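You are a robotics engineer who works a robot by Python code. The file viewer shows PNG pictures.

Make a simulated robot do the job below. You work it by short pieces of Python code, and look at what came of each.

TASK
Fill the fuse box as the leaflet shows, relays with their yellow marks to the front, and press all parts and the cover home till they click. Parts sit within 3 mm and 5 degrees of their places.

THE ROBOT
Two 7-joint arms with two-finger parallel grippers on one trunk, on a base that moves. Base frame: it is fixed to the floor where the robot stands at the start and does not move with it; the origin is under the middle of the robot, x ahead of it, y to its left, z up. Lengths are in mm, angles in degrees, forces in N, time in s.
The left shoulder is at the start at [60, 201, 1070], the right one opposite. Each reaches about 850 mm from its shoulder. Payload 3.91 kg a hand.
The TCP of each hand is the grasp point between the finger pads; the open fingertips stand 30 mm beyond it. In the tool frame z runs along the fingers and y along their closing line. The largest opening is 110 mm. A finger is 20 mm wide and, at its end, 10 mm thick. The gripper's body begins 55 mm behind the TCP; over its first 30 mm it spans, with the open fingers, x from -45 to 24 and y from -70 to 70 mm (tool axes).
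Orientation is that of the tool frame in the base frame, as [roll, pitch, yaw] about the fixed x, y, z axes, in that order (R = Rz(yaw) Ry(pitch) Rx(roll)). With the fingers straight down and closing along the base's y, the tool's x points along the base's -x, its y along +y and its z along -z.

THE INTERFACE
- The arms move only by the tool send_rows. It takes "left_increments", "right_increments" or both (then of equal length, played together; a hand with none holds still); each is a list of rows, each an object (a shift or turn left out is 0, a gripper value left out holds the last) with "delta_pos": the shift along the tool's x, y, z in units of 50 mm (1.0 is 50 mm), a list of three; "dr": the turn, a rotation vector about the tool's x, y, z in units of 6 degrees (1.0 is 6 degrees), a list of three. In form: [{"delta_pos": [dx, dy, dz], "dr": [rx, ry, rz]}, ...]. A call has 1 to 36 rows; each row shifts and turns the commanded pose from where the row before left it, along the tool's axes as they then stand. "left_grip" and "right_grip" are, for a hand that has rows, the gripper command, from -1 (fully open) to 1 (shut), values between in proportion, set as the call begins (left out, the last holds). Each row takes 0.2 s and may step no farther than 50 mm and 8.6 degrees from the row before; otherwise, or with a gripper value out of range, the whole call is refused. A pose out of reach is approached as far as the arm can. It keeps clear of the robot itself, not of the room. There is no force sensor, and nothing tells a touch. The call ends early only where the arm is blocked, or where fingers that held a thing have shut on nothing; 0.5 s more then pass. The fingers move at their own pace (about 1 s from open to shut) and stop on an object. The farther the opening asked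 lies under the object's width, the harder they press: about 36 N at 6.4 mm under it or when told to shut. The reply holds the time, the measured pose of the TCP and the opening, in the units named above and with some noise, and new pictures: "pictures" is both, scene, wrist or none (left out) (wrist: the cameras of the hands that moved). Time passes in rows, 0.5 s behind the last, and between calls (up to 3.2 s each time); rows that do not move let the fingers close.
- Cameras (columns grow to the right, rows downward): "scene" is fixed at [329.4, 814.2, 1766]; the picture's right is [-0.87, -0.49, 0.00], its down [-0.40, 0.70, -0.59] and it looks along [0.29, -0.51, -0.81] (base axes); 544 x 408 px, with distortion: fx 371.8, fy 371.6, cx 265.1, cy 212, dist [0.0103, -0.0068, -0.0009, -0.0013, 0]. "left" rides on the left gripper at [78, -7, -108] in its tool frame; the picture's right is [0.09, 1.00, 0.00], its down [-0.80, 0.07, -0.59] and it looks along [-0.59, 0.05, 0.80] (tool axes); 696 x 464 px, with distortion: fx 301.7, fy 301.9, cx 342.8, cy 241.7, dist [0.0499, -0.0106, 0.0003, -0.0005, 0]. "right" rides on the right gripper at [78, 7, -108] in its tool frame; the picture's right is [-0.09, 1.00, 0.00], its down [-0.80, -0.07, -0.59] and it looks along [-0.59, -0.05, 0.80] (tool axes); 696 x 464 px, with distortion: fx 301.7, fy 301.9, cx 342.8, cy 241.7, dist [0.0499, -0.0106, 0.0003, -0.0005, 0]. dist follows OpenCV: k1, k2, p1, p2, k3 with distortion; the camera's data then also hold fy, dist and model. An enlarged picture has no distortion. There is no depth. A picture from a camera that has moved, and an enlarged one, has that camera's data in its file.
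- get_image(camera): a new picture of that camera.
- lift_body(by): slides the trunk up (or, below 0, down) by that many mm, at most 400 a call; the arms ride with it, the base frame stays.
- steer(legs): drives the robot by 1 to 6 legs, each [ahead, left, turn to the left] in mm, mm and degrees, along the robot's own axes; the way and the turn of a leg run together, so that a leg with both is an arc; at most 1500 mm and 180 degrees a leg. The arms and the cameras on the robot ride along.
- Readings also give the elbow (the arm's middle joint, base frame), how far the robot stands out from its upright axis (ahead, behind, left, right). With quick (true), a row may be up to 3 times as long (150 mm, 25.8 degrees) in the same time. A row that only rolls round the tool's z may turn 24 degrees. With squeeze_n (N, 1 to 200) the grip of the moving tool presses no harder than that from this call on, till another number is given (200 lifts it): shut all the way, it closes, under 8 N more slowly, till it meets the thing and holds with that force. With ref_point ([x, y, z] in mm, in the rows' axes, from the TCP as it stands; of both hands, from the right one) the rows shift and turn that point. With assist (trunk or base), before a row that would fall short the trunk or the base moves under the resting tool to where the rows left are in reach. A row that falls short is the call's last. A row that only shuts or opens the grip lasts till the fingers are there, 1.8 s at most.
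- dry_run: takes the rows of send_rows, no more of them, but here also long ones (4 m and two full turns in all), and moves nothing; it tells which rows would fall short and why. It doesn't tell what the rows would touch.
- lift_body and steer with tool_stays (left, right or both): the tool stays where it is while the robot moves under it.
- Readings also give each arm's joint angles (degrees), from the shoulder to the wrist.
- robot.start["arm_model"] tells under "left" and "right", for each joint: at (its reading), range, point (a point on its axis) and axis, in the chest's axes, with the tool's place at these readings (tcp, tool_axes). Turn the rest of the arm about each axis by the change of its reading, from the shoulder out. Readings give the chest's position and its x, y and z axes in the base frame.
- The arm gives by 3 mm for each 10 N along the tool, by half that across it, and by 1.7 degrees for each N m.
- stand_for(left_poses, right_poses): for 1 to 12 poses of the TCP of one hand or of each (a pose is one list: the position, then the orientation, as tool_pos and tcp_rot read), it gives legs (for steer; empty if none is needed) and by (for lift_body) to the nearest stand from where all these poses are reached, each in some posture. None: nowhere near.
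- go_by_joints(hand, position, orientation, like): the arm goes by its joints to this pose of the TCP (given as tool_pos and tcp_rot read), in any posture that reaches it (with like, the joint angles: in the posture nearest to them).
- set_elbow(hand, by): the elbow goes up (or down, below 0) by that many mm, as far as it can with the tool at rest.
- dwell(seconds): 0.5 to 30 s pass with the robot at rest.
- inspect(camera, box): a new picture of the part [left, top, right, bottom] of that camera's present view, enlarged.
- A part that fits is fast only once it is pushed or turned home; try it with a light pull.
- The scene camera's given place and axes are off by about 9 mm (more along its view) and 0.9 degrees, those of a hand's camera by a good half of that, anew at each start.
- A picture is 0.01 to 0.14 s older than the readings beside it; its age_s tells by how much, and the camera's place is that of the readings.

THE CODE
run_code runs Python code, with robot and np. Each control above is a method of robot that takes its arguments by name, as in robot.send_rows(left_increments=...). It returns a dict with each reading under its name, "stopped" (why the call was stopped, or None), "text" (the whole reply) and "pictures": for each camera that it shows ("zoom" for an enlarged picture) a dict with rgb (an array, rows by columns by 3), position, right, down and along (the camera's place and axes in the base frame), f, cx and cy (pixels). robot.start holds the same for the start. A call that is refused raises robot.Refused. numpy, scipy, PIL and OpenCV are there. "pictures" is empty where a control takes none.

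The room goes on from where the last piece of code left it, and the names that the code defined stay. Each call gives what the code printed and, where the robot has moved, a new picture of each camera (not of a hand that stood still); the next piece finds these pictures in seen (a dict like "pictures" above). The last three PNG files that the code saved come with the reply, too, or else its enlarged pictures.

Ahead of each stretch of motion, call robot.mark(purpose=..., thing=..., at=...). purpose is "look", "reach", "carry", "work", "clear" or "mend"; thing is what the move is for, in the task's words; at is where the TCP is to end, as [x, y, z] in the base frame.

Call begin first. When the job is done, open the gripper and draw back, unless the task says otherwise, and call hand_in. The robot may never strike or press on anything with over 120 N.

Request:
begin()

```text
The code runs in /workdir/runs/start0.
clock: 0.0
left_tool_pos: [362.9, 99.8, 1171.8]
left_tcp_rot: [179.9, 0.0, -180.0]
left_width: 109.8
left_joint angles: [-34.6, 10.3, -1.3, 94.3, -16.5, 86.9, 36.0]
left_elbow: [113.1, 285.2, 1393.8]
right_tool_pos: [400.8, -195.1, 1107.0]
right_tcp_rot: [180.0, 0.0, -179.9]
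right_width: 110.0
right_joint angles: [-5.9, 10.0, 10.1, 100.3, -21.6, 76.6, 22.4]
right_elbow: [119.4, -307.4, 1384.9]
trunk travel left (down, up): [-514.0, 76.0]
robot x, y, heading: [2.9, -0.2, -0.0]
stands out: [450.0, 287.0, 356.0, 381.0]
chest position: [1.7, -0.2, 1070.9]
chest axes: [[1.0, 0.0, -0.0013], [0.0, 1.0, 0.0002], [0.0013, -0.0002, 1.0]]
at 0 s; pictures: scene, right, left
```

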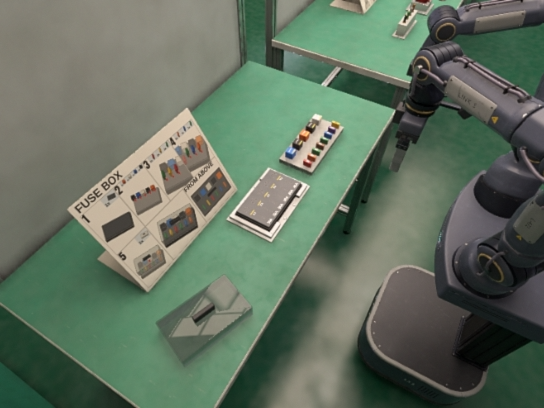

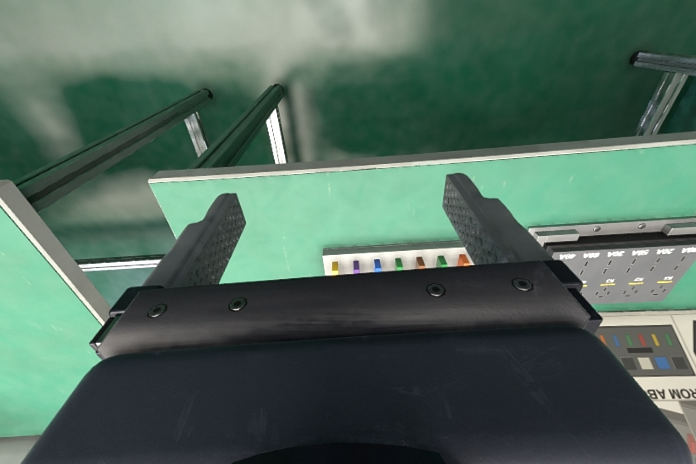

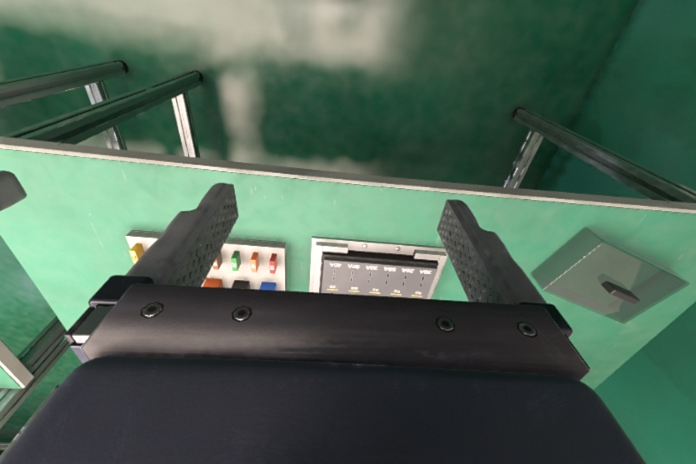

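```python
from PIL import Image
import json
print(robot.start.keys())
print({k:(v if k!='rgb' else v.shape) for k,v in robot.start['pictures']['scene'].items()})
print({k:(v if k!='rgb' else v.shape) for k,v in robot.start['pictures']['left'].items()})
def zoom(cam,box,name=None):
    r=robot.inspect(camera=cam,box=box)
    p=r['pictures']['zoom']
    if name: Image.fromarray(p['rgb']).save(name)
    return p
z1=zoom('scene',[60,100,250,300],'z1.png')
print({k:(v if k!='rgb' else v.shape) for k,v in z1.items()})
z2=zoom('scene',[270,105,355,180],'z2.png')
z3=zoom('scene',[220,160,320,245],'z3.png')
```

```text
dict_keys(['stopped', 'text', 'clock', 'left_tool_pos', 'left_tcp_rot', 'left_width', 'left_joint angles', 'left_elbow', 'right_tool_pos', 'right_tcp_rot', 'right_width', 'right_joint angles', 'right_elbow', 'trunk travel left (down, up)', 'robot x, y, heading', 'stands out', 'chest position', 'chest axes', 'pictures', 'arm_model'])
{'position': array([ 329.4,  814.2, 1766. ]), 'right': array([-0.8719, -0.4898,  0.    ]), 'down': array([-0.3953,  0.7036, -0.5905]), 'along': array([ 0.2892, -0.5148, -0.807 ]), 'f': 371.8, 'cx': 265.1, 'cy': 212.0, 'fy': 371.6, 'dist': array([ 0.0103, -0.0068, -0.0009, -0.0013,  0.    ]), 'model': 'radial', 'age_s': 0.042, 'rgb': (408, 544, 3)}
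{'position': array([ 286.1,   93.4, 1281.4]), 'right': array([-0.0881,  0.9961,  0.0017]), 'down': array([0.8014, 0.0699, 0.5941]), 'along': array([ 0.5917,  0.0537, -0.8044]), 'f': 301.7, 'cx': 342.8, 'cy': 241.7, 'fy': 301.9, 'dist': array([ 0.0499, -0.0106,  0.0003, -0.0005,  0.    ]), 'model': 'radial', 'age_s': 0.046, 'rgb': (464, 696, 3)}
{'position': array([ 329.4,  814.2, 1766. ]), 'right': array([-0.8719, -0.4898,  0.    ]), 'down': array([-0.3953,  0.7036, -0.5905]), 'along': array([ 0.2892, -0.5148, -0.807 ]), 'f': 761.7, 'cx': 496.4, 'cy': 229.0, 'age_s': 0.042, 'rgb': (410, 544, 3)}
at 0 s; pictures: z1.png, z2.png, z3.png
```

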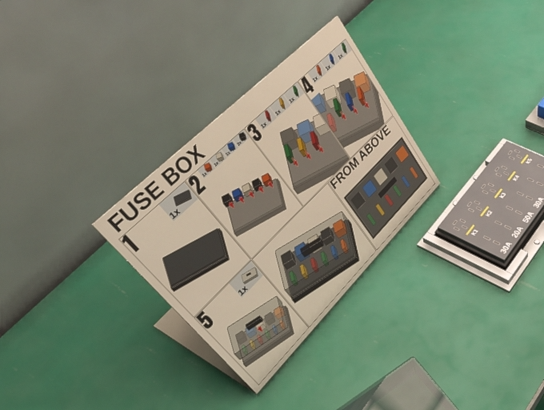

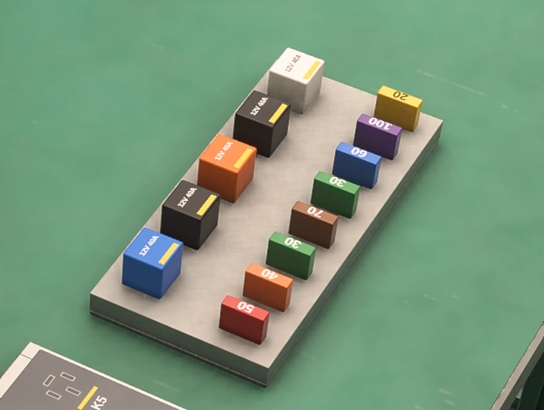

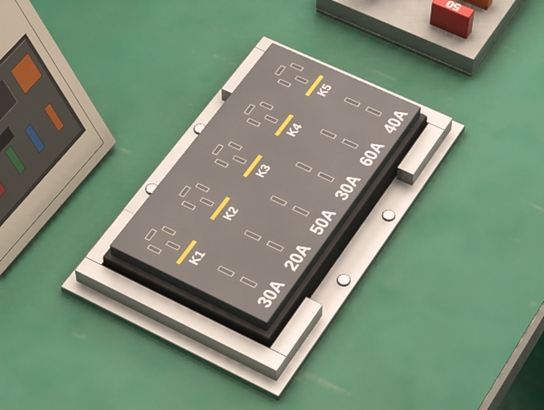

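```python
z4=zoom('scene',[175,150,245,222],'z1.png')
z5=zoom('scene',[110,155,180,225],'z2.png')
z6=zoom('scene',[140,110,220,195],'z3.png')
```

```text
at 0 s; pictures: z1.png, z2.png, z3.png
```

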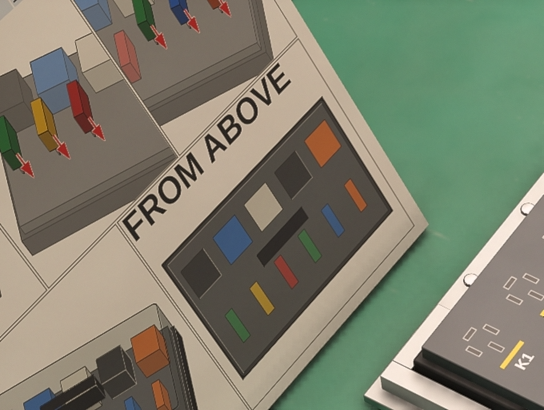

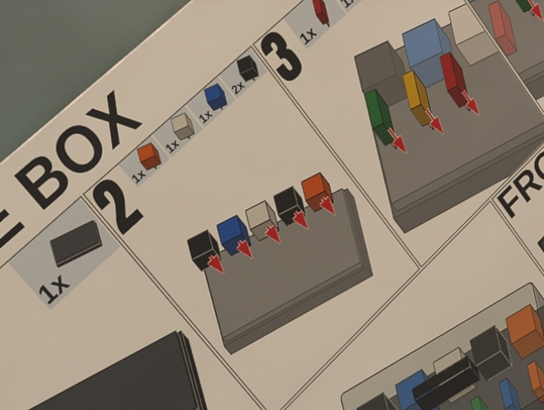

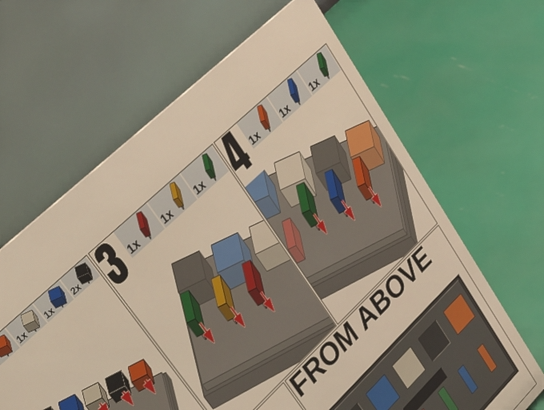

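```python
z7=zoom('scene',[115,195,205,290],'z1.png')
z8=zoom('scene',[145,265,265,370],'z2.png')
z9=zoom('left',[520,210,696,340],'z3.png')
```

```text
at 0 s; pictures: z1.png, z2.png, z3.png
```

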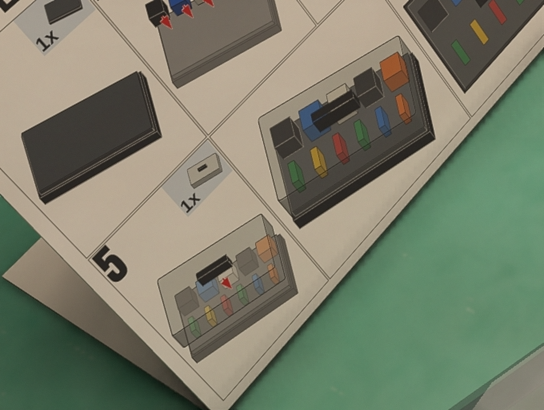

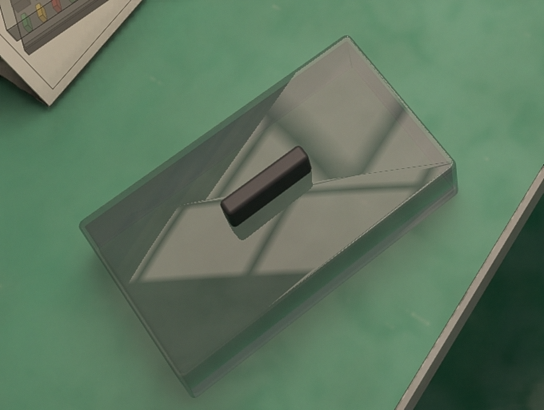

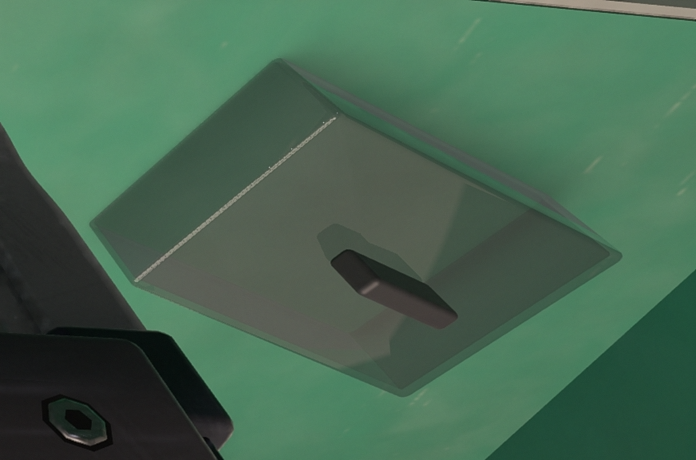

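```python
zl1=zoom('left',[300,215,450,315],'z1.png')
zl2=zoom('left',[115,205,295,325],'z2.png')
zr1=zoom('right',[520,205,696,325],'z3.png')
for z in (zl1,zl2,zr1,z3,z2): print({k:(v if k!='rgb' else v.shape) for k,v in z.items()})
print(json.dumps(robot.start['arm_model'],default=lambda o:o.tolist()))
```

```text
{'position': array([ 286.1,   93.4, 1281.4]), 'right': array([-0.0881,  0.9961,  0.0017]), 'down': array([0.8014, 0.0699, 0.5941]), 'along': array([ 0.5917,  0.0537, -0.8044]), 'f': 1391.8, 'cx': 200.6, 'cy': 123.0, 'age_s': 0.046, 'rgb': (460, 696, 3)}
{'position': array([ 286.1,   93.4, 1281.4]), 'right': array([-0.0881,  0.9961,  0.0017]), 'down': array([0.8014, 0.0699, 0.5941]), 'along': array([ 0.5917,  0.0537, -0.8044]), 'f': 1162.3, 'cx': 867.3, 'cy': 140.8, 'age_s': 0.046, 'rgb': (460, 696, 3)}
{'position': array([ 321.3, -187.8, 1216.8]), 'right': array([0.0885, 0.9961, 0.0011]), 'down': array([ 0.801 , -0.0717,  0.5943]), 'along': array([ 0.592 , -0.0517, -0.8043]), 'f': 1176.9, 'cx': -651.2, 'cy': 140.9, 'age_s': 0.048, 'rgb': (460, 696, 3)}
{'position': array([ 329.4,  814.2, 1766. ]), 'right': array([-0.8719, -0.4898,  0.    ]), 'down': array([-0.3953,  0.7036, -0.5905]), 'along': array([ 0.2892, -0.5148, -0.807 ]), 'f': 1791.1, 'cx': 248.2, 'cy': 250.5, 'age_s': 0.042, 'rgb': (410, 544, 3)}
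{'position': array([ 329.4,  814.2, 1766. ]), 'right': array([-0.8719, -0.4898,  0.    ]), 'down': array([-0.3953,  0.7036, -0.5905]), 'along': array([ 0.2892, -0.5148, -0.807 ]), 'f': 2034.0, 'cx': 12.7, 'cy': 584.7, 'age_s': 0.042, 'rgb': (410, 544, 3)}
{"left": {"at": [-34.64, 10.33, -1.25, 94.25, -16.46, 86.88, 35.96], "range": [[-129.0, 129.0], [-84.0, 118.0], [-147.0, 147.0], [2.0, 152.0], [-164.0, 164.0], [-115.0, 115.0], [-172.0, 172.0]], "point": [[58.8, 146.4, -150.9], [58.6, 201.6, 0.3], [73.4, 226.1, 97.5], [108.0, 283.3, 324.5], [188.7, 224.8, 319.2], [360.3, 100.4, 308.0], [360.4, 100.4, 238.0]], "axis": [[-0.0012, 0.3431, 0.9393], [0.5688, 0.7728, -0.2815], [-0.1463, -0.2417, -0.9593], [0.551, 0.7854, -0.282], [-0.8085, 0.5862, 0.0529], [0.587, 0.8096, 0.001], [-0.0018, 0.0001, 1.0]], "slides": [false, false, false, false, false, false, false], "tcp": [360.6, 100.4, 103.0], "tool_axes": [[-1.0, -0.0002, -0.0018], [-0.0002, 1.0, -0.0001], [0.0018, -0.0001, -1.0]]}, "right": {"at": [-5.95, 10.01, 10.14, 100.28, -21.62, 76.6, 22.36], "range": [[-129.0, 129.0], [-84.0, 118.0], [-147.0, 147.0], [2.0, 152.0], [-164.0, 164.0], [-115.0, 115.0], [-172.0, 172.0]], "point": [[58.8, -146.0, -150.9], [58.6, -201.2, 0.3], [76.0, -233.7, 94.8], [116.6, -309.6, 315.2], [206.5, -272.7, 292.2], [397.5, -194.3, 243.4], [397.6, -194.3, 173.4]], "axis": [[0.0012, 0.3427, -0.9395], [-0.1041, 0.9344, 0.3407], [0.1716, -0.3206, 0.9316], [-0.2749, 0.8924, 0.3578], [0.9003, 0.3695, -0.2302], [-0.3799, 0.925, -0.0009], [0.0019, -0.0002, -1.0]], "slides": [false, false, false, false, false, false, false], "tcp": [397.8, -194.3, 38.4], "tool_axes": [[-1.0, 0.0006, -0.0019], [0.0006, 1.0, -0.0002], [0.0019, -0.0002, -1.0]]}}
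at 0 s; pictures: z1.png, z2.png, z3.png
```

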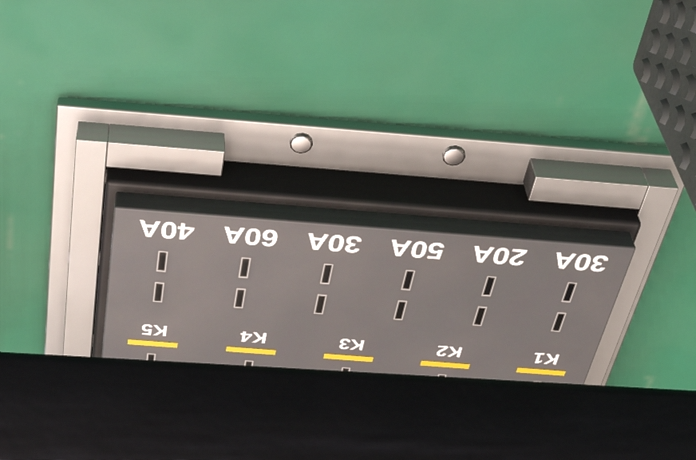

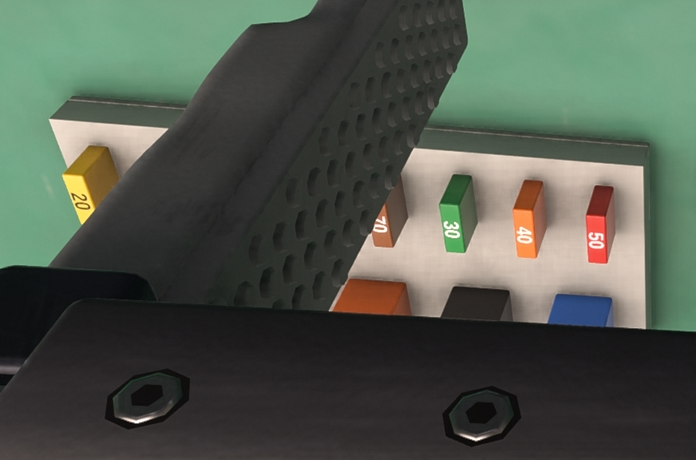

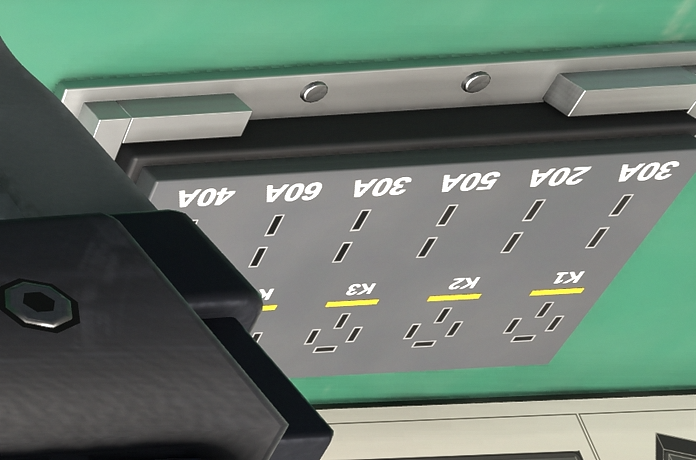

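```python
import cv2
from scipy.spatial.transform import Rotation as Rot
from scipy.optimize import least_squares
def ray(p,uv):
    u,v=uv
    if 'dist' in p and p.get('dist') is not None:
        K=np.array([[p['f'],0,p['cx']],[0,p.get('fy',p['f']),p['cy']],[0,0,1]])
        x,y=cv2.undistortPoints(np.array([[[u,v]]],float),K,np.array(p['dist']))[0,0]
    else:
        x=(u-p['cx'])/p['f']; y=(v-p['cy'])/p['f']
    d=p['right']*x+p['down']*y+p['along']
    return np.array(p['position'],float),d/np.linalg.norm(d)
def tri(obs):
    A=np.zeros((3,3));b=np.zeros(3);rs=[ray(p,uv) for p,uv in obs]
    for o,d in rs:
        M=np.eye(3)-np.outer(d,d);A+=M;b+=M@o
    X=np.linalg.solve(A,b)
    return X.round(1),[round(float(np.linalg.norm(np.cross(X-o,d))),1) for o,d in rs]
def onz(p,uv,z):
    o,d=ray(p,uv);return o+d*(z-o[2])/d[2]
print('K1 mark',tri([(z3,(186,252)),(zl1,(541,372)),(zr1,(556,292))]),tri([(zl1,(541,372)),(zr1,(556,292))]))
print('K3 mark',tri([(z3,(253,166)),(zl1,(348,358)),(zr1,(352,303))]),tri([(zl1,(348,358)),(zr1,(352,303))]))
print('K5 mark',tri([(z3,(315,85)),(zl1,(152,343))]))
print('screw1',tri([(z3,(343,280)),(zl1,(454,156)),(zr1,(476,83))]),tri([(zl1,(454,156)),(zr1,(476,83))]))
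print('screw2',tri([(z3,(388,215)),(zl1,(301,143)),(zr1,(314,92))]),tri([(zl1,(301,143)),(zr1,(314,92))]))
print('red top',tri([(z2,(245,307)),(zl2,(597,239))]))
print('yellow top',tri([(z2,(400,96)),(zl2,(80,200))]))
print('handle',tri([(z8,(266,180)),(z9,(411,305))]))
```

```text
K1 mark (array([687.1, 266. , 879.4]), [6.8, 7.9, 5.3]) (array([703.1, 275.7, 868.6]), [3.7, 3.7])
K3 mark (array([684.8, 186.4, 880.1]), [7.6, 8.0, 5.1]) (array([699.9, 192.8, 870.5]), [3.6, 3.6])
K5 mark (array([675.8, 112.5, 890.3]), [5.9, 5.9])
screw1 (array([602.6, 218.3, 849.3]), [7.4, 7.7, 4.7]) (array([614.8, 225.4, 839.1]), [3.4, 3.4])
screw2 (array([601.1, 158.4, 849.5]), [7.6, 7.7, 4.5]) (array([612.6, 163.3, 840.4]), [3.4, 3.4])
red top (array([625.9,   9.4, 896.4]), [6.0, 6.0])
yellow top (array([ 614.9, -198.6,  906.3]), [5.9, 5.9])
handle (array([621.2, 596.4, 918.8]), [3.8, 3.8])
at 0 s; pictures: none, as the robot has not moved
```

```python
S=robot.start['pictures']['scene']
for uv in [(394,110),(218,404),(247,61),(0,284)]: print('table',onz(S,uv,850).round())
for uv in [(395,262),(435,270),(360,335),(375,372),(480,380)]: print('base',onz(S,uv,250).round())
for uv in [(452,200),(436,262),(445,298)]: print('chest',onz(S,uv,950).round())
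for uv in [(146,292),(238,190),(98,259)]: print('leaflet',onz(S,uv,850).round())
za=zoom('scene',[340,20,544,200],'z1.png')
zb=zoom('right',[310,225,490,295],'z2.png')
zc=zoom('scene',[340,140,544,408],'z3.png')
```

```text
table [ 465. -431.  850.]
table [490. 740. 850.]
table [1123. -438.  850.]
table [1156.  783.  850.]
base [ 212. -197.  250.]
base [  41. -246.  250.]
base [232. 199. 250.]
base [131. 305. 250.]
base [-226.  137.  250.]
chest [188.   3. 950.]
chest [178. 220. 950.]
chest [136. 305. 950.]
leaflet [803. 611. 850.]
leaflet [776. 196. 850.]
leaflet [984. 600. 850.]
at 0 s; pictures: z1.png, z2.png, z3.png
```

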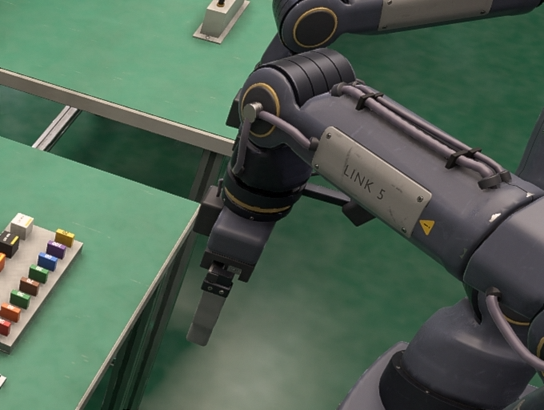

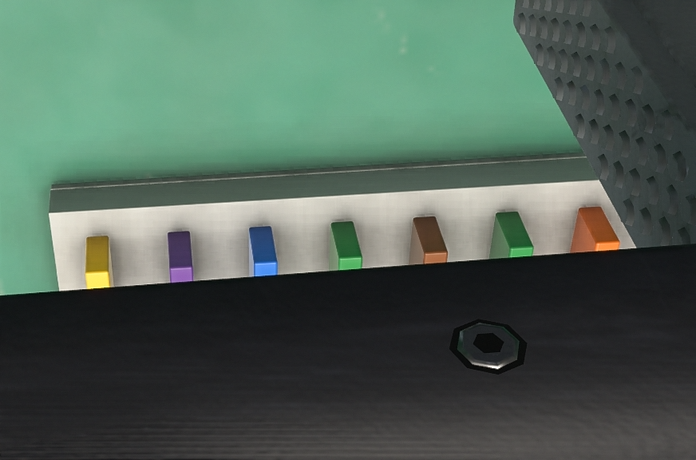

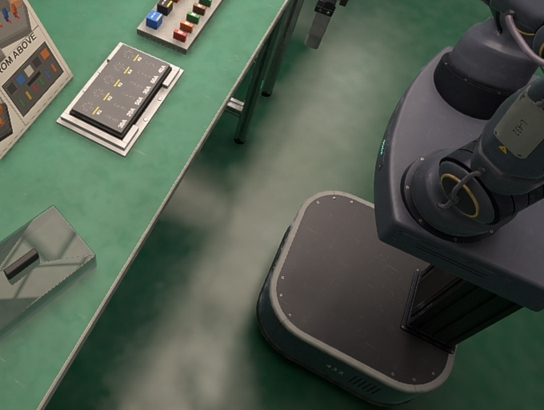

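```python
def hires(cam,box,k=6):
    W,H=(544,408) if cam=='scene' else (696,464)
    f0=371.8 if cam=='scene' else 301.7
    tw,th=W/k,H/k
    l,t,r,b=box
    nx=max(1,int(np.ceil((r-l-6)/(tw-6)))); ny=max(1,int(np.ceil((b-t-6)/(th-6))))
    xs=np.linspace(l,r-tw,nx) if nx>1 else [(l+r-tw)/2]; ys=np.linspace(t,b-th,ny) if ny>1 else [(t+b-th)/2]
    tiles=[]
    for y in ys:
        for x in xs:
            x=min(max(x,0),W-tw);y=min(max(y,0),H-th)
            tiles.append(robot.inspect(camera=cam,box=[int(round(x)),int(round(y)),int(round(x+tw)),int(round(y+th))])['pictures']['zoom'])
    F=f0*k
    x0=min(-p['cx']/p['f'] for p in tiles);x1=max((p['rgb'].shape[1]-p['cx'])/p['f'] for p in tiles)
    y0=min(-p['cy']/p['f'] for p in tiles);y1=max((p['rgb'].shape[0]-p['cy'])/p['f'] for p in tiles)
    cx,cy=round(-x0*F),round(-y0*F);w,h=int((x1-x0)*F),int((y1-y0)*F)
    acc=np.zeros((h,w,3),np.float32);wt=np.zeros((h,w),np.float32)
    for p in tiles:
        s=F/p['f'];M=np.array([[s,0,cx-s*p['cx']],[0,s,cy-s*p['cy']]])
        hh,ww=p['rgb'].shape[:2]
        m=np.minimum.outer(np.minimum(np.arange(hh),np.arange(hh)[::-1]),np.minimum(np.arange(ww),np.arange(ww)[::-1])).astype(np.float32)
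        m=np.clip((m-1)/15,0,1)
        mw=cv2.warpAffine(m,M,(w,h))
        acc+=cv2.warpAffine(p['rgb'].astype(np.float32),M,(w,h),flags=cv2.INTER_CUBIC,borderMode=cv2.BORDER_REPLICATE)*mw[...,None];wt+=mw
    img=np.clip(acc/np.maximum(wt,1e-6)[...,None],0,255).astype(np.uint8)
    out={kk:np.mean([p[kk] for p in tiles],0) for kk in('position','right','down','along')}
    out.update(rgb=img,f=F,cx=cx,cy=cy,cam=cam)
    return out
def save(p,name,crop=None,s=1):
    im=p['rgb'] if isinstance(p,dict) else p
    if crop: im=im[max(crop[1],0):crop[3],max(crop[0],0):crop[2]]
    if s!=1: im=cv2.resize(im,None,fx=s,fy=s,interpolation=cv2.INTER_CUBIC if s>1 else cv2.INTER_AREA)
    Image.fromarray(im).save(name)
HS=hires('scene',[215,105,355,250]); save(HS,'z1.png')
HC=hires('scene',[145,265,265,370]); save(HC,'z2.png')
HL0=hires('left',[100,170,696,330]); save(HL0,'z3.png',s=0.4)
HR0=hires('right',[140,160,696,320])
print(HS['rgb'].shape,HL0['rgb'].shape)
```

```text
(873, 839, 3) (956, 3489, 3)
at 0 s; pictures: z1.png, z2.png, z3.png
```

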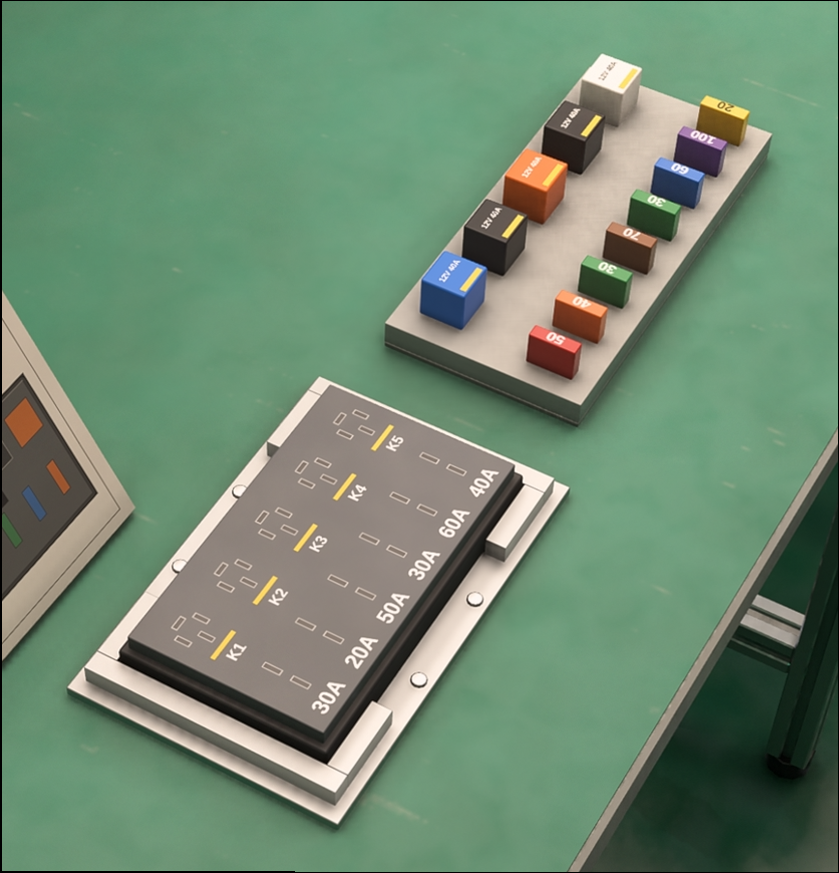

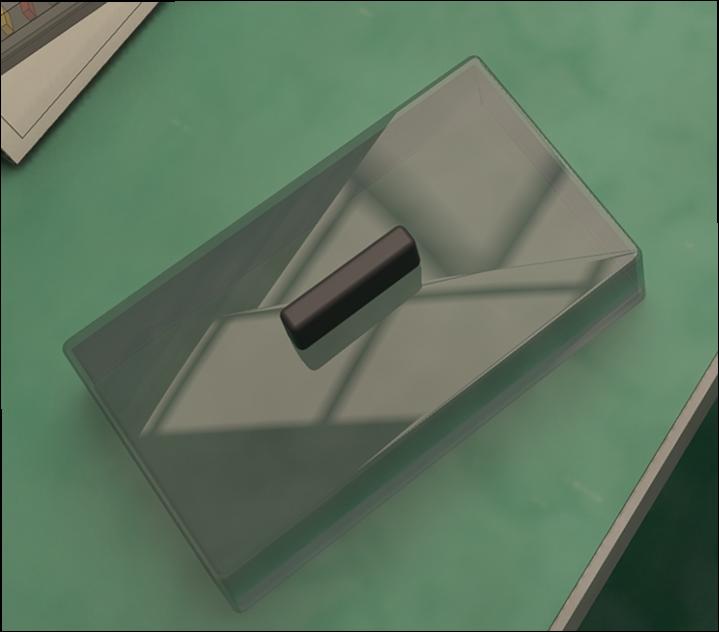

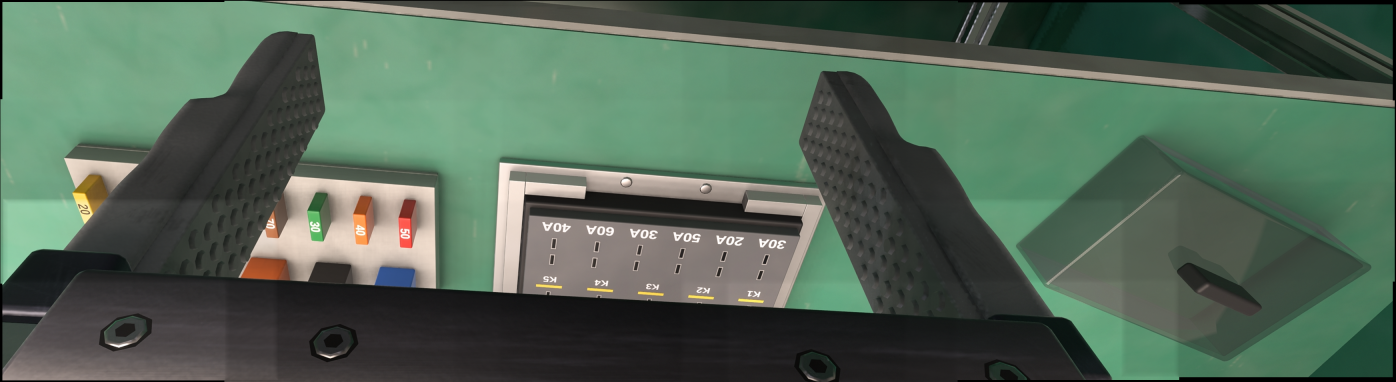

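```python
def camR(p):
    R=np.array([p['right'],p['down'],p['along']]).T
    U,_,V=np.linalg.svd(R);return U@V
def corr(p,e):
    R=camR(p);q=dict(p);q['position']=p['position']+R@e[:3];R2=R@Rot.from_rotvec(np.radians(e[3:])).as_matrix()
    q['right'],q['down'],q['along']=R2.T;return q
def proj(p,X):
    Y=(np.asarray(X,float)-p['position'])@np.array([p['right'],p['down'],p['along']]).T
    return np.stack([p['cx']+p['f']*Y[...,0]/Y[...,2],p['cy']+p['f']*Y[...,1]/Y[...,2]],-1)
O={'K1':[(0,z3,(186,252)),(1,zl1,(541,372)),(2,zr1,(556,292))],
'K2':[(0,z3,(220,208)),(1,zl1,(445,365)),(2,zr1,(454,297))],
'K3':[(0,z3,(253,166)),(1,zl1,(348,358)),(2,zr1,(352,303))],
'K5':[(0,z3,(315,85)),(1,zl1,(152,343))],
'f1':[(0,z3,(249,282)),(1,zl1,(569,292)),(2,zr1,(622,205))],
'f5':[(0,z3,(350,143)),(1,zl1,(245,267)),(2,zr1,(275,224))],
'f6':[(0,z3,(373,111)),(1,zl1,(162,261))],
'cb':[(0,z3,(111,246)),(2,zr1,(548,364))],
's1':[(0,z3,(343,280)),(1,zl1,(454,156)),(2,zr1,(476,83))],
's2':[(0,z3,(388,215)),(1,zl1,(301,143)),(2,zr1,(314,92))],
'red':[(0,z2,(245,307)),(1,zl2,(597,239))],
'tc':[(0,z2,(443,121)),(1,zl2,(50,118)),(2,zb,(49,213))],
'h':[(0,z8,(266,180)),(1,z9,(411,305))]}
names=list(O)
X0=np.array([tri([(p,uv) for _,p,uv in O[n]])[0] for n in names])
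def res(x):
    E=x[:18].reshape(3,6);X=x[18:].reshape(-1,3);r=[]
    for i,n in enumerate(names):
        for c,p,uv in O[n]: r+=list((proj(corr(p,E[c]),X[i])-uv)/1.0)
    r+=list(E[0]/[5,5,8,.5,.5,.5])+list(E[1]/[3,3,4,.3,.3,.3])+list(E[2]/[3,3,4,.3,.3,.3])
    r+=list((X[:8,2]-X[:8,2].mean())/.1)
    return np.array(r)
s=least_squares(res,np.r_[np.zeros(18),X0.ravel()])
E0=s.x[:18].reshape(3,6);print(E0.round(2),s.cost)
P0=dict(zip(names,s.x[18:].reshape(-1,3)))
for n in names:print(n,P0[n].round(1))
HSc=corr(HS,E0[0])
def rect(p,z,xr,yr,ppm=4):
    # top view as the robot sees it: up=+x, left=+y
    xs=np.arange(xr[1],xr[0],-1/ppm);ys=np.arange(yr[1],yr[0],-1/ppm)
    G=np.stack(list(np.meshgrid(xs,ys,indexing='ij'))+[np.full((len(xs),len(ys)),float(z))],-1)
    uv=proj(p,G).astype(np.float32)
    return cv2.remap(p['rgb'],uv[...,0],uv[...,1],cv2.INTER_CUBIC)
save(rect(HSc,P0['K1'][2],(590,790),(50,330)),'z1.png')
save(rect(HSc,P0['red'][2],(570,740),(-240,60)),'z2.png')
save(HS,'z3.png',(380,180,660,430),4)
```

```text
[[ 0.21 -0.12 -2.33  0.38 -0.45 -0.14]
 [-0.79 -1.39 -0.02  0.18 -0.22  0.18]
 [ 0.89  1.22  0.43 -0.11  0.46  0.27]] 6.2487622031026
K1 [690.7 266.1 882.2]
K2 [689.7 226.4 882.2]
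K3 [688.9 186.6 882.2]
K5 [687.1 106.7 882.2]
f1 [645.7 267.  882.2]
f5 [643.1 139.8 882.2]
f6 [643.  107.8 882.2]
cb [734.  284.5 882.2]
s1 [605.8 218.2 852.5]
s2 [604.3 158.3 852.7]
red [6.377e+02 5.000e-01 8.865e+02]
tc [ 606.  -238.7  865.2]
h [627.3 595.7 915. ]
at 0 s; pictures: z1.png, z2.png, z3.png
```

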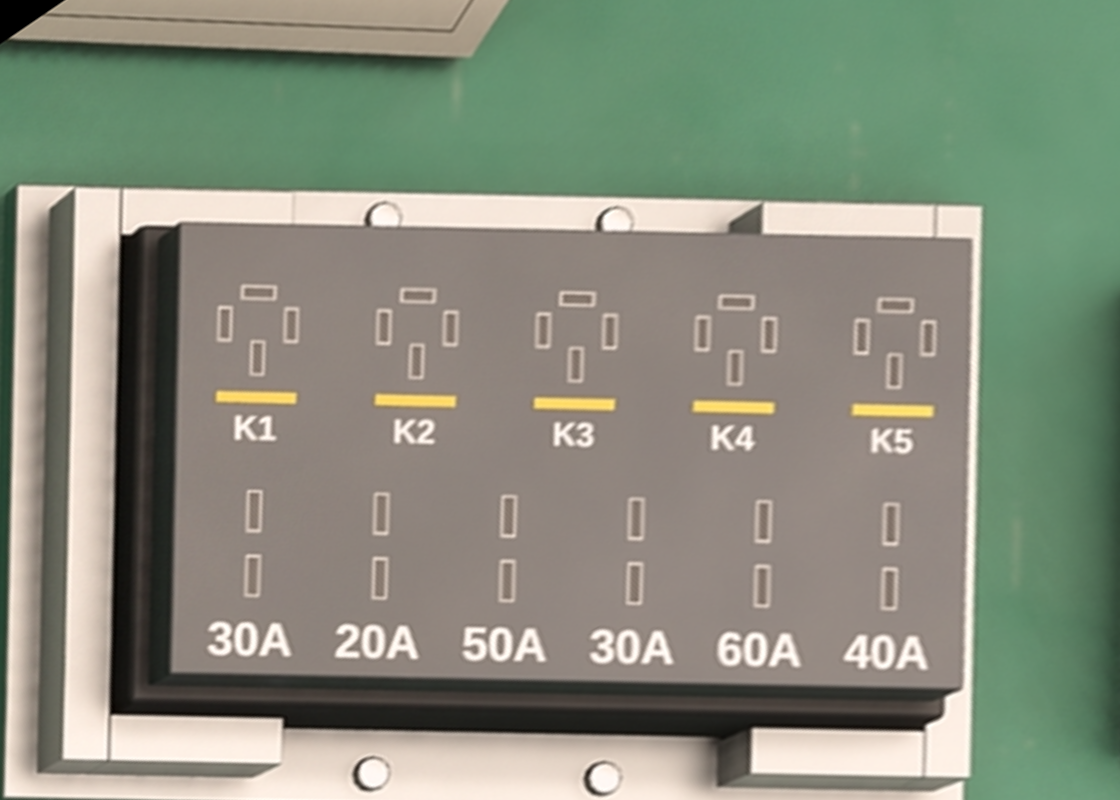

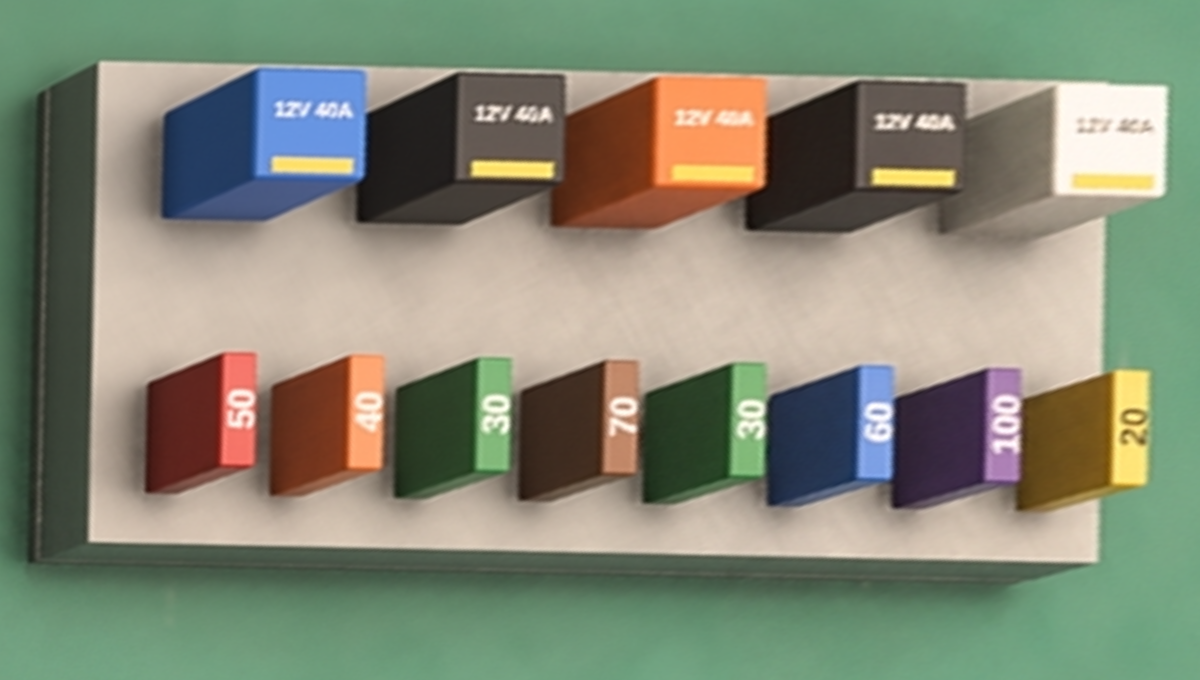

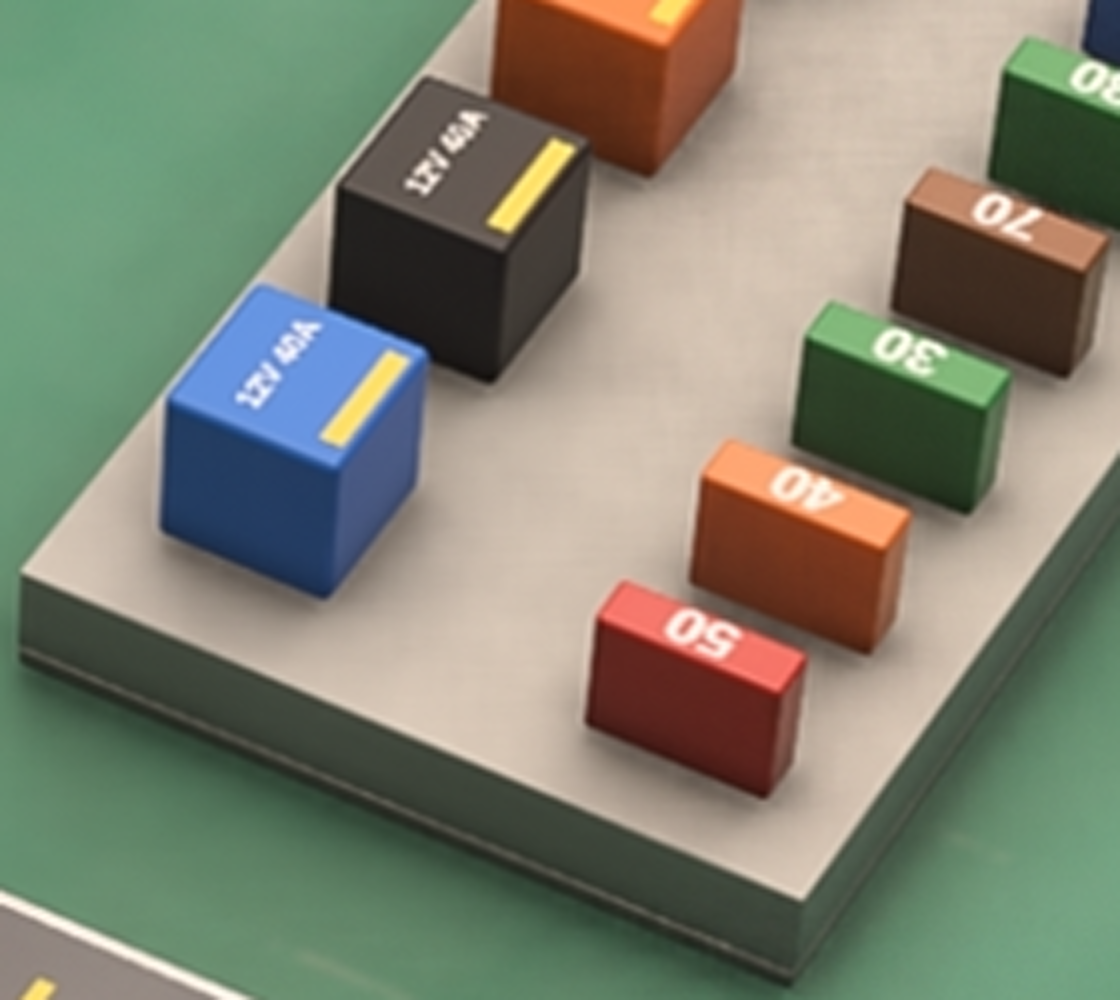

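```python
print(robot.stand_for(left_poses=[[692,-205,905,180,0,-91],[692,-205,990,180,0,-91],[709,266,915,180,0,-91],[627,596,925,180,0,-160],[627,596,1030,180,0,-160],[633,-220,900,180,0,179]])['text'])
robot.mark(purpose='reach',thing='black relay',at=[563,60,1172])
r=robot.steer(legs=[[200,-40,0]],tool_stays='right')
print(r['text'])
```

```text
legs: [[225.0, 0.0, 0.0], [0.0, 0.0, -15.0]]
by: 0.0
clock: 4.8
left_tool_pos: [567.3, 59.3, 1172.7]
left_tcp_rot: [179.9, -0.1, 179.9]
left_width: 109.8
left_joint angles: [-34.6, 10.4, -1.3, 94.2, -16.4, 86.9, 35.9]
left_elbow: [314.1, 244.0, 1392.4]
right_tool_pos: [403.8, -195.2, 1108.3]
right_tcp_rot: [180.0, -0.1, 180.0]
right_width: 110.0
right_joint angles: [-15.4, -19.3, 20.5, 128.4, -9.9, 81.4, 36.7]
right_elbow: [155.5, -378.7, 1360.9]
trunk travel left (down, up): [-514.0, 76.0]
robot x, y, heading: [202.2, -42.2, -0.2]
stands out: [415.0, 287.0, 356.0, 413.0]
chest position: [203.6, -40.3, 1069.6]
chest axes: [[1.0, -0.0016, -0.0006], [0.0016, 1.0, 0.0001], [0.0006, -0.0001, 1.0]]
at 5 s; pictures: scene, left
```

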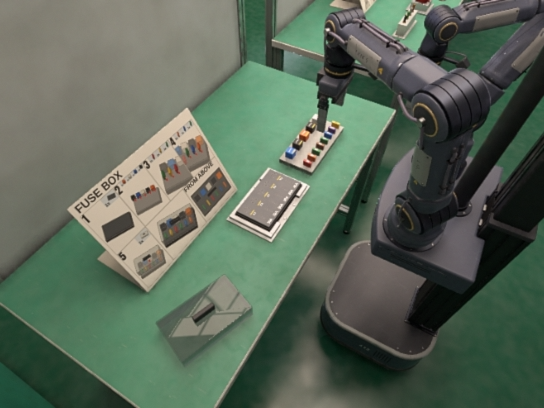

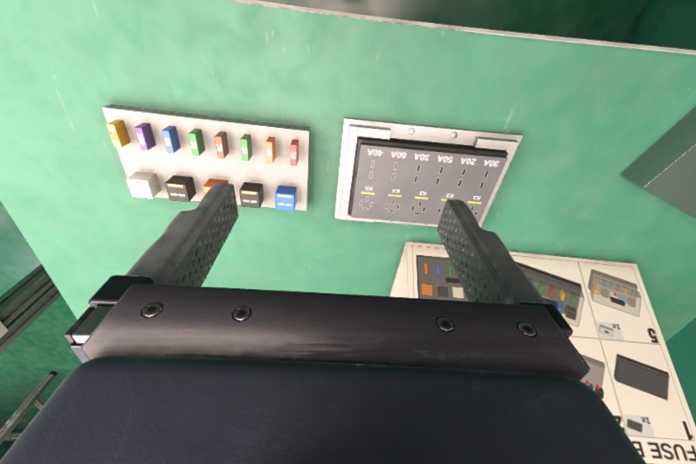

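```python
def Rof(e): return Rot.from_euler('xyz',e,degrees=True).as_matrix()
rr=[robot.get_image(camera='left') for i in range(5)]
print(rr[0].keys())
for a in rr: print(a.get('clock'),a.get('left_tool_pos'),a.get('left_tcp_rot'),a['pictures']['left']['position'],a['pictures']['left']['along'])
V1=hires('left',[90,90,535,260]); save(V1,'z1.png',s=0.5)
print(V1['rgb'].shape,{k:v for k,v in V1.items() if k!='rgb'})
SV1=hires('scene',[280,75,370,143]); save(SV1,'z2.png',s=2)
```

```text
dict_keys(['stopped', 'text', 'taken', 'pictures'])
None None None [ 489.3   53.3 1281. ] [ 0.5918  0.0511 -0.8045]
None None None [ 489.3   53.3 1281. ] [ 0.5918  0.0511 -0.8045]
None None None [ 489.3   53.3 1281. ] [ 0.5918  0.0511 -0.8045]
None None None [ 489.3   53.3 1281. ] [ 0.5918  0.0511 -0.8045]
None None None [ 489.3   53.3 1281. ] [ 0.5918  0.0511 -0.8045]
(1011, 2636, 3) {'position': array([ 489.3,   53.3, 1281. ]), 'right': array([-8.630e-02,  9.962e-01, -3.000e-04]), 'down': array([0.8015, 0.0695, 0.5939]), 'along': array([ 0.5918,  0.0511, -0.8045]), 'f': 1810.1999999999998, 'cx': 1491, 'cy': 901, 'cam': 'left'}
at 5 s; pictures: z1.png, z2.png
```

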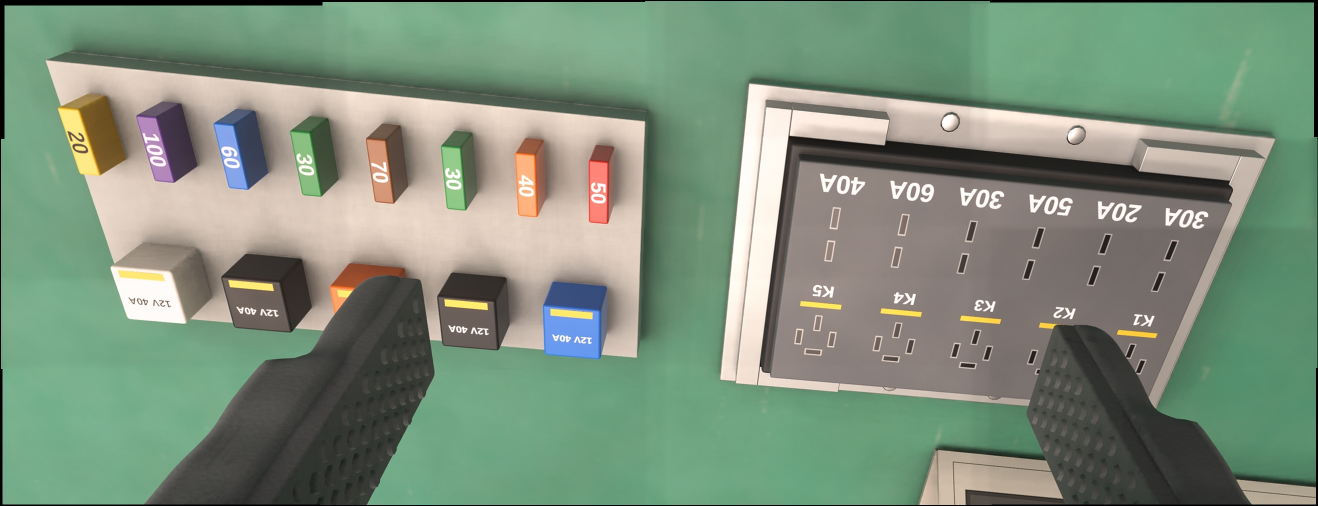

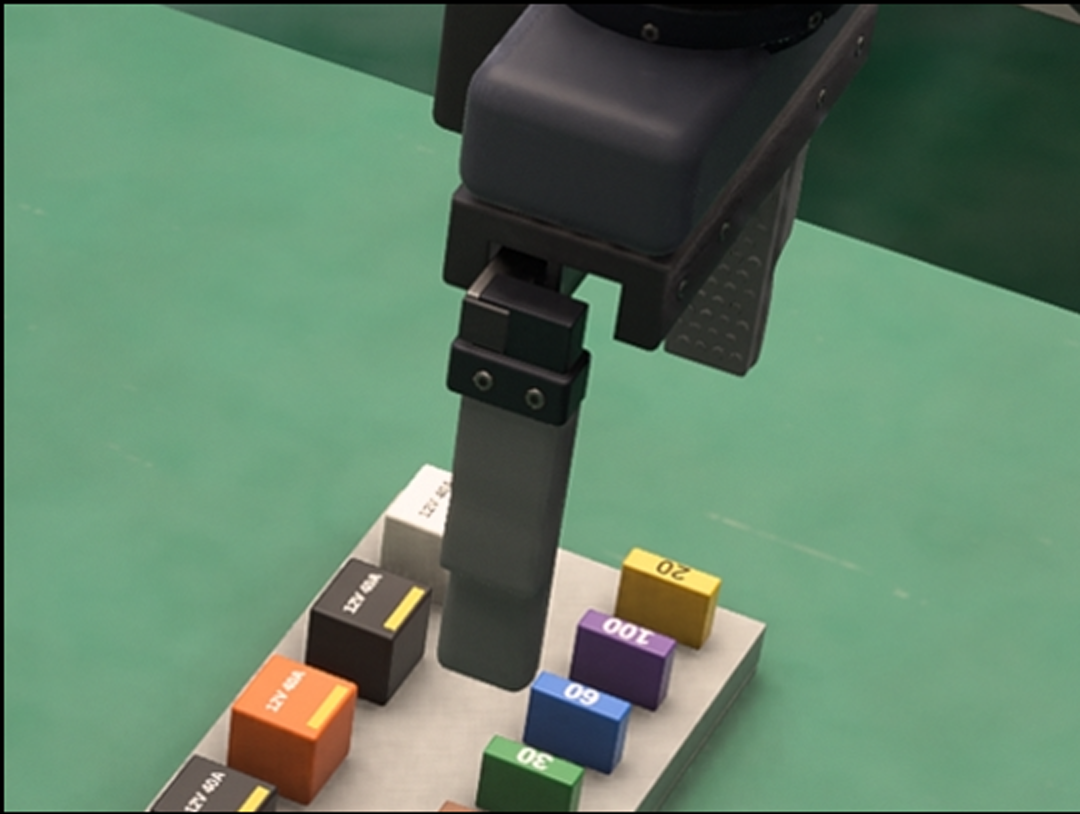

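```python
AM=robot.start['arm_model']['left']
def fk(rd):
    q=np.array(rd['left_joint angles'])-np.array(AM['at'])
    p=np.array(AM['tcp'],float);R=np.array(AM['tool_axes']).T
    for i in range(6,-1,-1):
        a=np.array(AM['axis'][i]);a=a/np.linalg.norm(a);Q=Rot.from_rotvec(a*np.radians(q[i])).as_matrix();o=np.array(AM['point'][i])
        p=o+Q@(p-o);R=Q@R
    C=np.array(rd['chest axes']).T
    return np.array(rd['chest position'])+C@p,C@R
for i in range(4):
    a=robot.dwell(seconds=0.5);g=robot.get_image(camera='left')['pictures']['left']
    print(a['clock'],a['left_tool_pos'],a['left_tcp_rot'],a['left_width'],a['chest position'],a['robot x, y, heading'],g['position'],g['along'],g['right'])
print(robot.get_image(camera='left')['text'])
```

```text
5.3 [567.4, 59.3, 1172.6] [179.9, -0.1, 179.9] 109.8 [203.7, -40.4, 1069.6] [202.1, -42.2, -0.2] [ 489.4   53.3 1281. ] [ 0.5918  0.0511 -0.8044] [-8.630e-02  9.962e-01 -3.000e-04]
5.8 [567.3, 59.3, 1172.6] [179.9, -0.1, 179.9] 109.8 [203.6, -40.4, 1069.6] [202.1, -42.2, -0.2] [ 489.4   53.2 1281. ] [ 0.5918  0.0511 -0.8045] [-8.630e-02  9.962e-01 -3.000e-04]
6.3 [567.4, 59.2, 1172.6] [179.9, -0.1, 179.9] 109.8 [203.6, -40.4, 1069.6] [202.1, -42.2, -0.2] [ 489.4   53.2 1280.9] [ 0.5917  0.0511 -0.8045] [-8.630e-02  9.962e-01 -2.000e-04]
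6.8 [567.4, 59.3, 1172.6] [179.9, -0.1, 179.9] 109.8 [203.7, -40.4, 1069.6] [202.1, -42.2, -0.2] [ 489.4   53.2 1280.9] [ 0.5917  0.0511 -0.8045] [-8.630e-02  9.962e-01 -3.000e-04]
taken
at 7 s; pictures: scene
```

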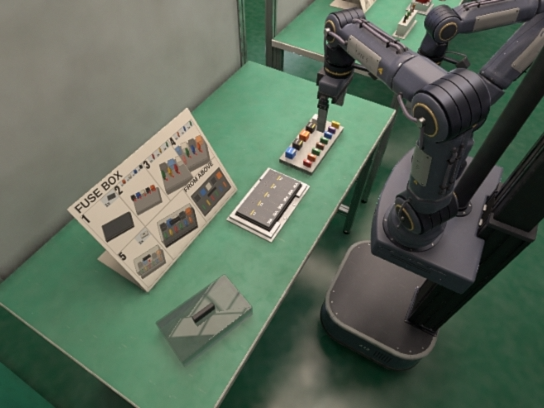

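```python
LAST=robot.dwell(seconds=0.5) if False else a
CMD=[np.array(a['left_tool_pos'],float),Rof(a['left_tcp_rot'])]
LOG=[]
def down(yaw): return Rof([180,0,yaw])
def gw(w): return float(np.clip(1-2*w/110,-1,1))
def path(pts,rad=30):
    pts=[np.array(p,float) for p in pts];out=[pts[0]]
    rads=rad if hasattr(rad,'__len__') else [rad]*len(pts)
    for i in range(1,len(pts)-1):
        a_,b_,c_=pts[i-1:i+2];l1=np.linalg.norm(b_-a_);l2=np.linalg.norm(c_-b_);rd=rads[i-1]
        s_=b_+(a_-b_)/l1*min(rd,l1*(.5 if i>1 else .95));e_=b_+(c_-b_)/l2*min(rd,l2*(.5 if i<len(pts)-2 else .95))
        for t in np.linspace(0,1,15): out.append((1-t)**2*s_+2*t*(1-t)*b_+t*t*e_)
    out.append(pts[-1]);out=np.array(out)
    s=np.r_[0,np.cumsum(np.linalg.norm(np.diff(out,axis=0),axis=1))]
    return out,s
def plan(pts,R=None,v=35,rad=30,rspan=(0,1),n=None,ramp=.3):
    P,s=path([CMD[0]]+list(pts),rad);L=s[-1]
    R=CMD[1] if R is None else R
    rv=Rot.from_matrix(CMD[1].T@R).as_rotvec()
    for N in ([n] if n else range(1,37)):
        t=np.linspace(0,1,1001);vel=np.clip(np.minimum(t,1-t)/ramp,0.15,1) if ramp else t*0+1
        u=np.r_[0,np.cumsum((vel[1:]+vel[:-1])/2)];u=np.interp(np.linspace(0,1,N+1),t,u/u[-1])
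        w=np.clip((u-rspan[0])/(rspan[1]-rspan[0]),0,1)
        if np.diff(u).max()*L<=v and np.diff(w).max()*np.degrees(np.linalg.norm(rv))<=8.3:break
    return [(np.array([np.interp(ui*L,s,P[:,k]) for k in range(3)]) if L>0 else P[0],CMD[1]@Rot.from_rotvec(rv*wi).as_matrix()) for ui,wi in zip(u[1:],w[1:])]
def torows(poses):
    p,R=CMD;rows=[]
    for q,Q in poses:
        rows.append({'delta_pos':(R.T@(q-p)/50).tolist(),'dr':(np.degrees(Rot.from_matrix(R.T@Q).as_rotvec())/6).tolist()});p,R=q,Q
    return rows
def run(poses,w=None,quiet=False,**kw):
    global LAST
    args=dict(left_increments=torows(poses),**kw)
    if w is not None: args['left_grip']=gw(w)
    r=robot.send_rows(**args);LAST=r
    CMD[0],CMD[1]=poses[-1][0].copy(),poses[-1][1].copy()
    LOG.append((CMD[0].copy(),CMD[1].copy(),{k:v for k,v in r.items() if k!='pictures'}))
    print('t',r['clock'],'cmd',CMD[0].round(1),'read',r['left_tool_pos'],r['left_tcp_rot'],'w',r['left_width'],'stopped',r['stopped'])
    if r['stopped']: print(r['text'])
    return r
def go(pts,R=None,w=None,v=35,rad=30,rspan=(0,1),n=None,ramp=.3,**kw): return run(plan(pts,R,v,rad,rspan,n,ramp),w,**kw)
def hold(w,n=1,**kw): return run([(CMD[0],CMD[1])]*n,w,**kw)
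def snap(box=[0,0,696,300]):
    V=hires('left',box);V['cmd']=(CMD[0].copy(),CMD[1].copy());V['rd']={k:v for k,v in LAST.items() if k!='pictures'};return V
V1['cmd']=(CMD[0].copy(),CMD[1].copy());V1['rd']={k:v for k,v in LAST.items() if k!='pictures'}
c=tri([(HSc,(495,219)),(corr(V1,E0[1]),(470*2,322*2))]);print(c)
tgt=[c[0][0],c[0][1],c[0][2]+30+45]
ps=plan([[tgt[0]-10,tgt[1]+10,tgt[2]+70],tgt],down(-91.2),rad=70)
print(len(ps),robot.dry_run(left_increments=torows(ps))['text'])
```

```text
(array([707.1, -63.9, 890.9]), [0.0, 0.0])
16 every row is in reach
at 7 s; pictures: scene
```

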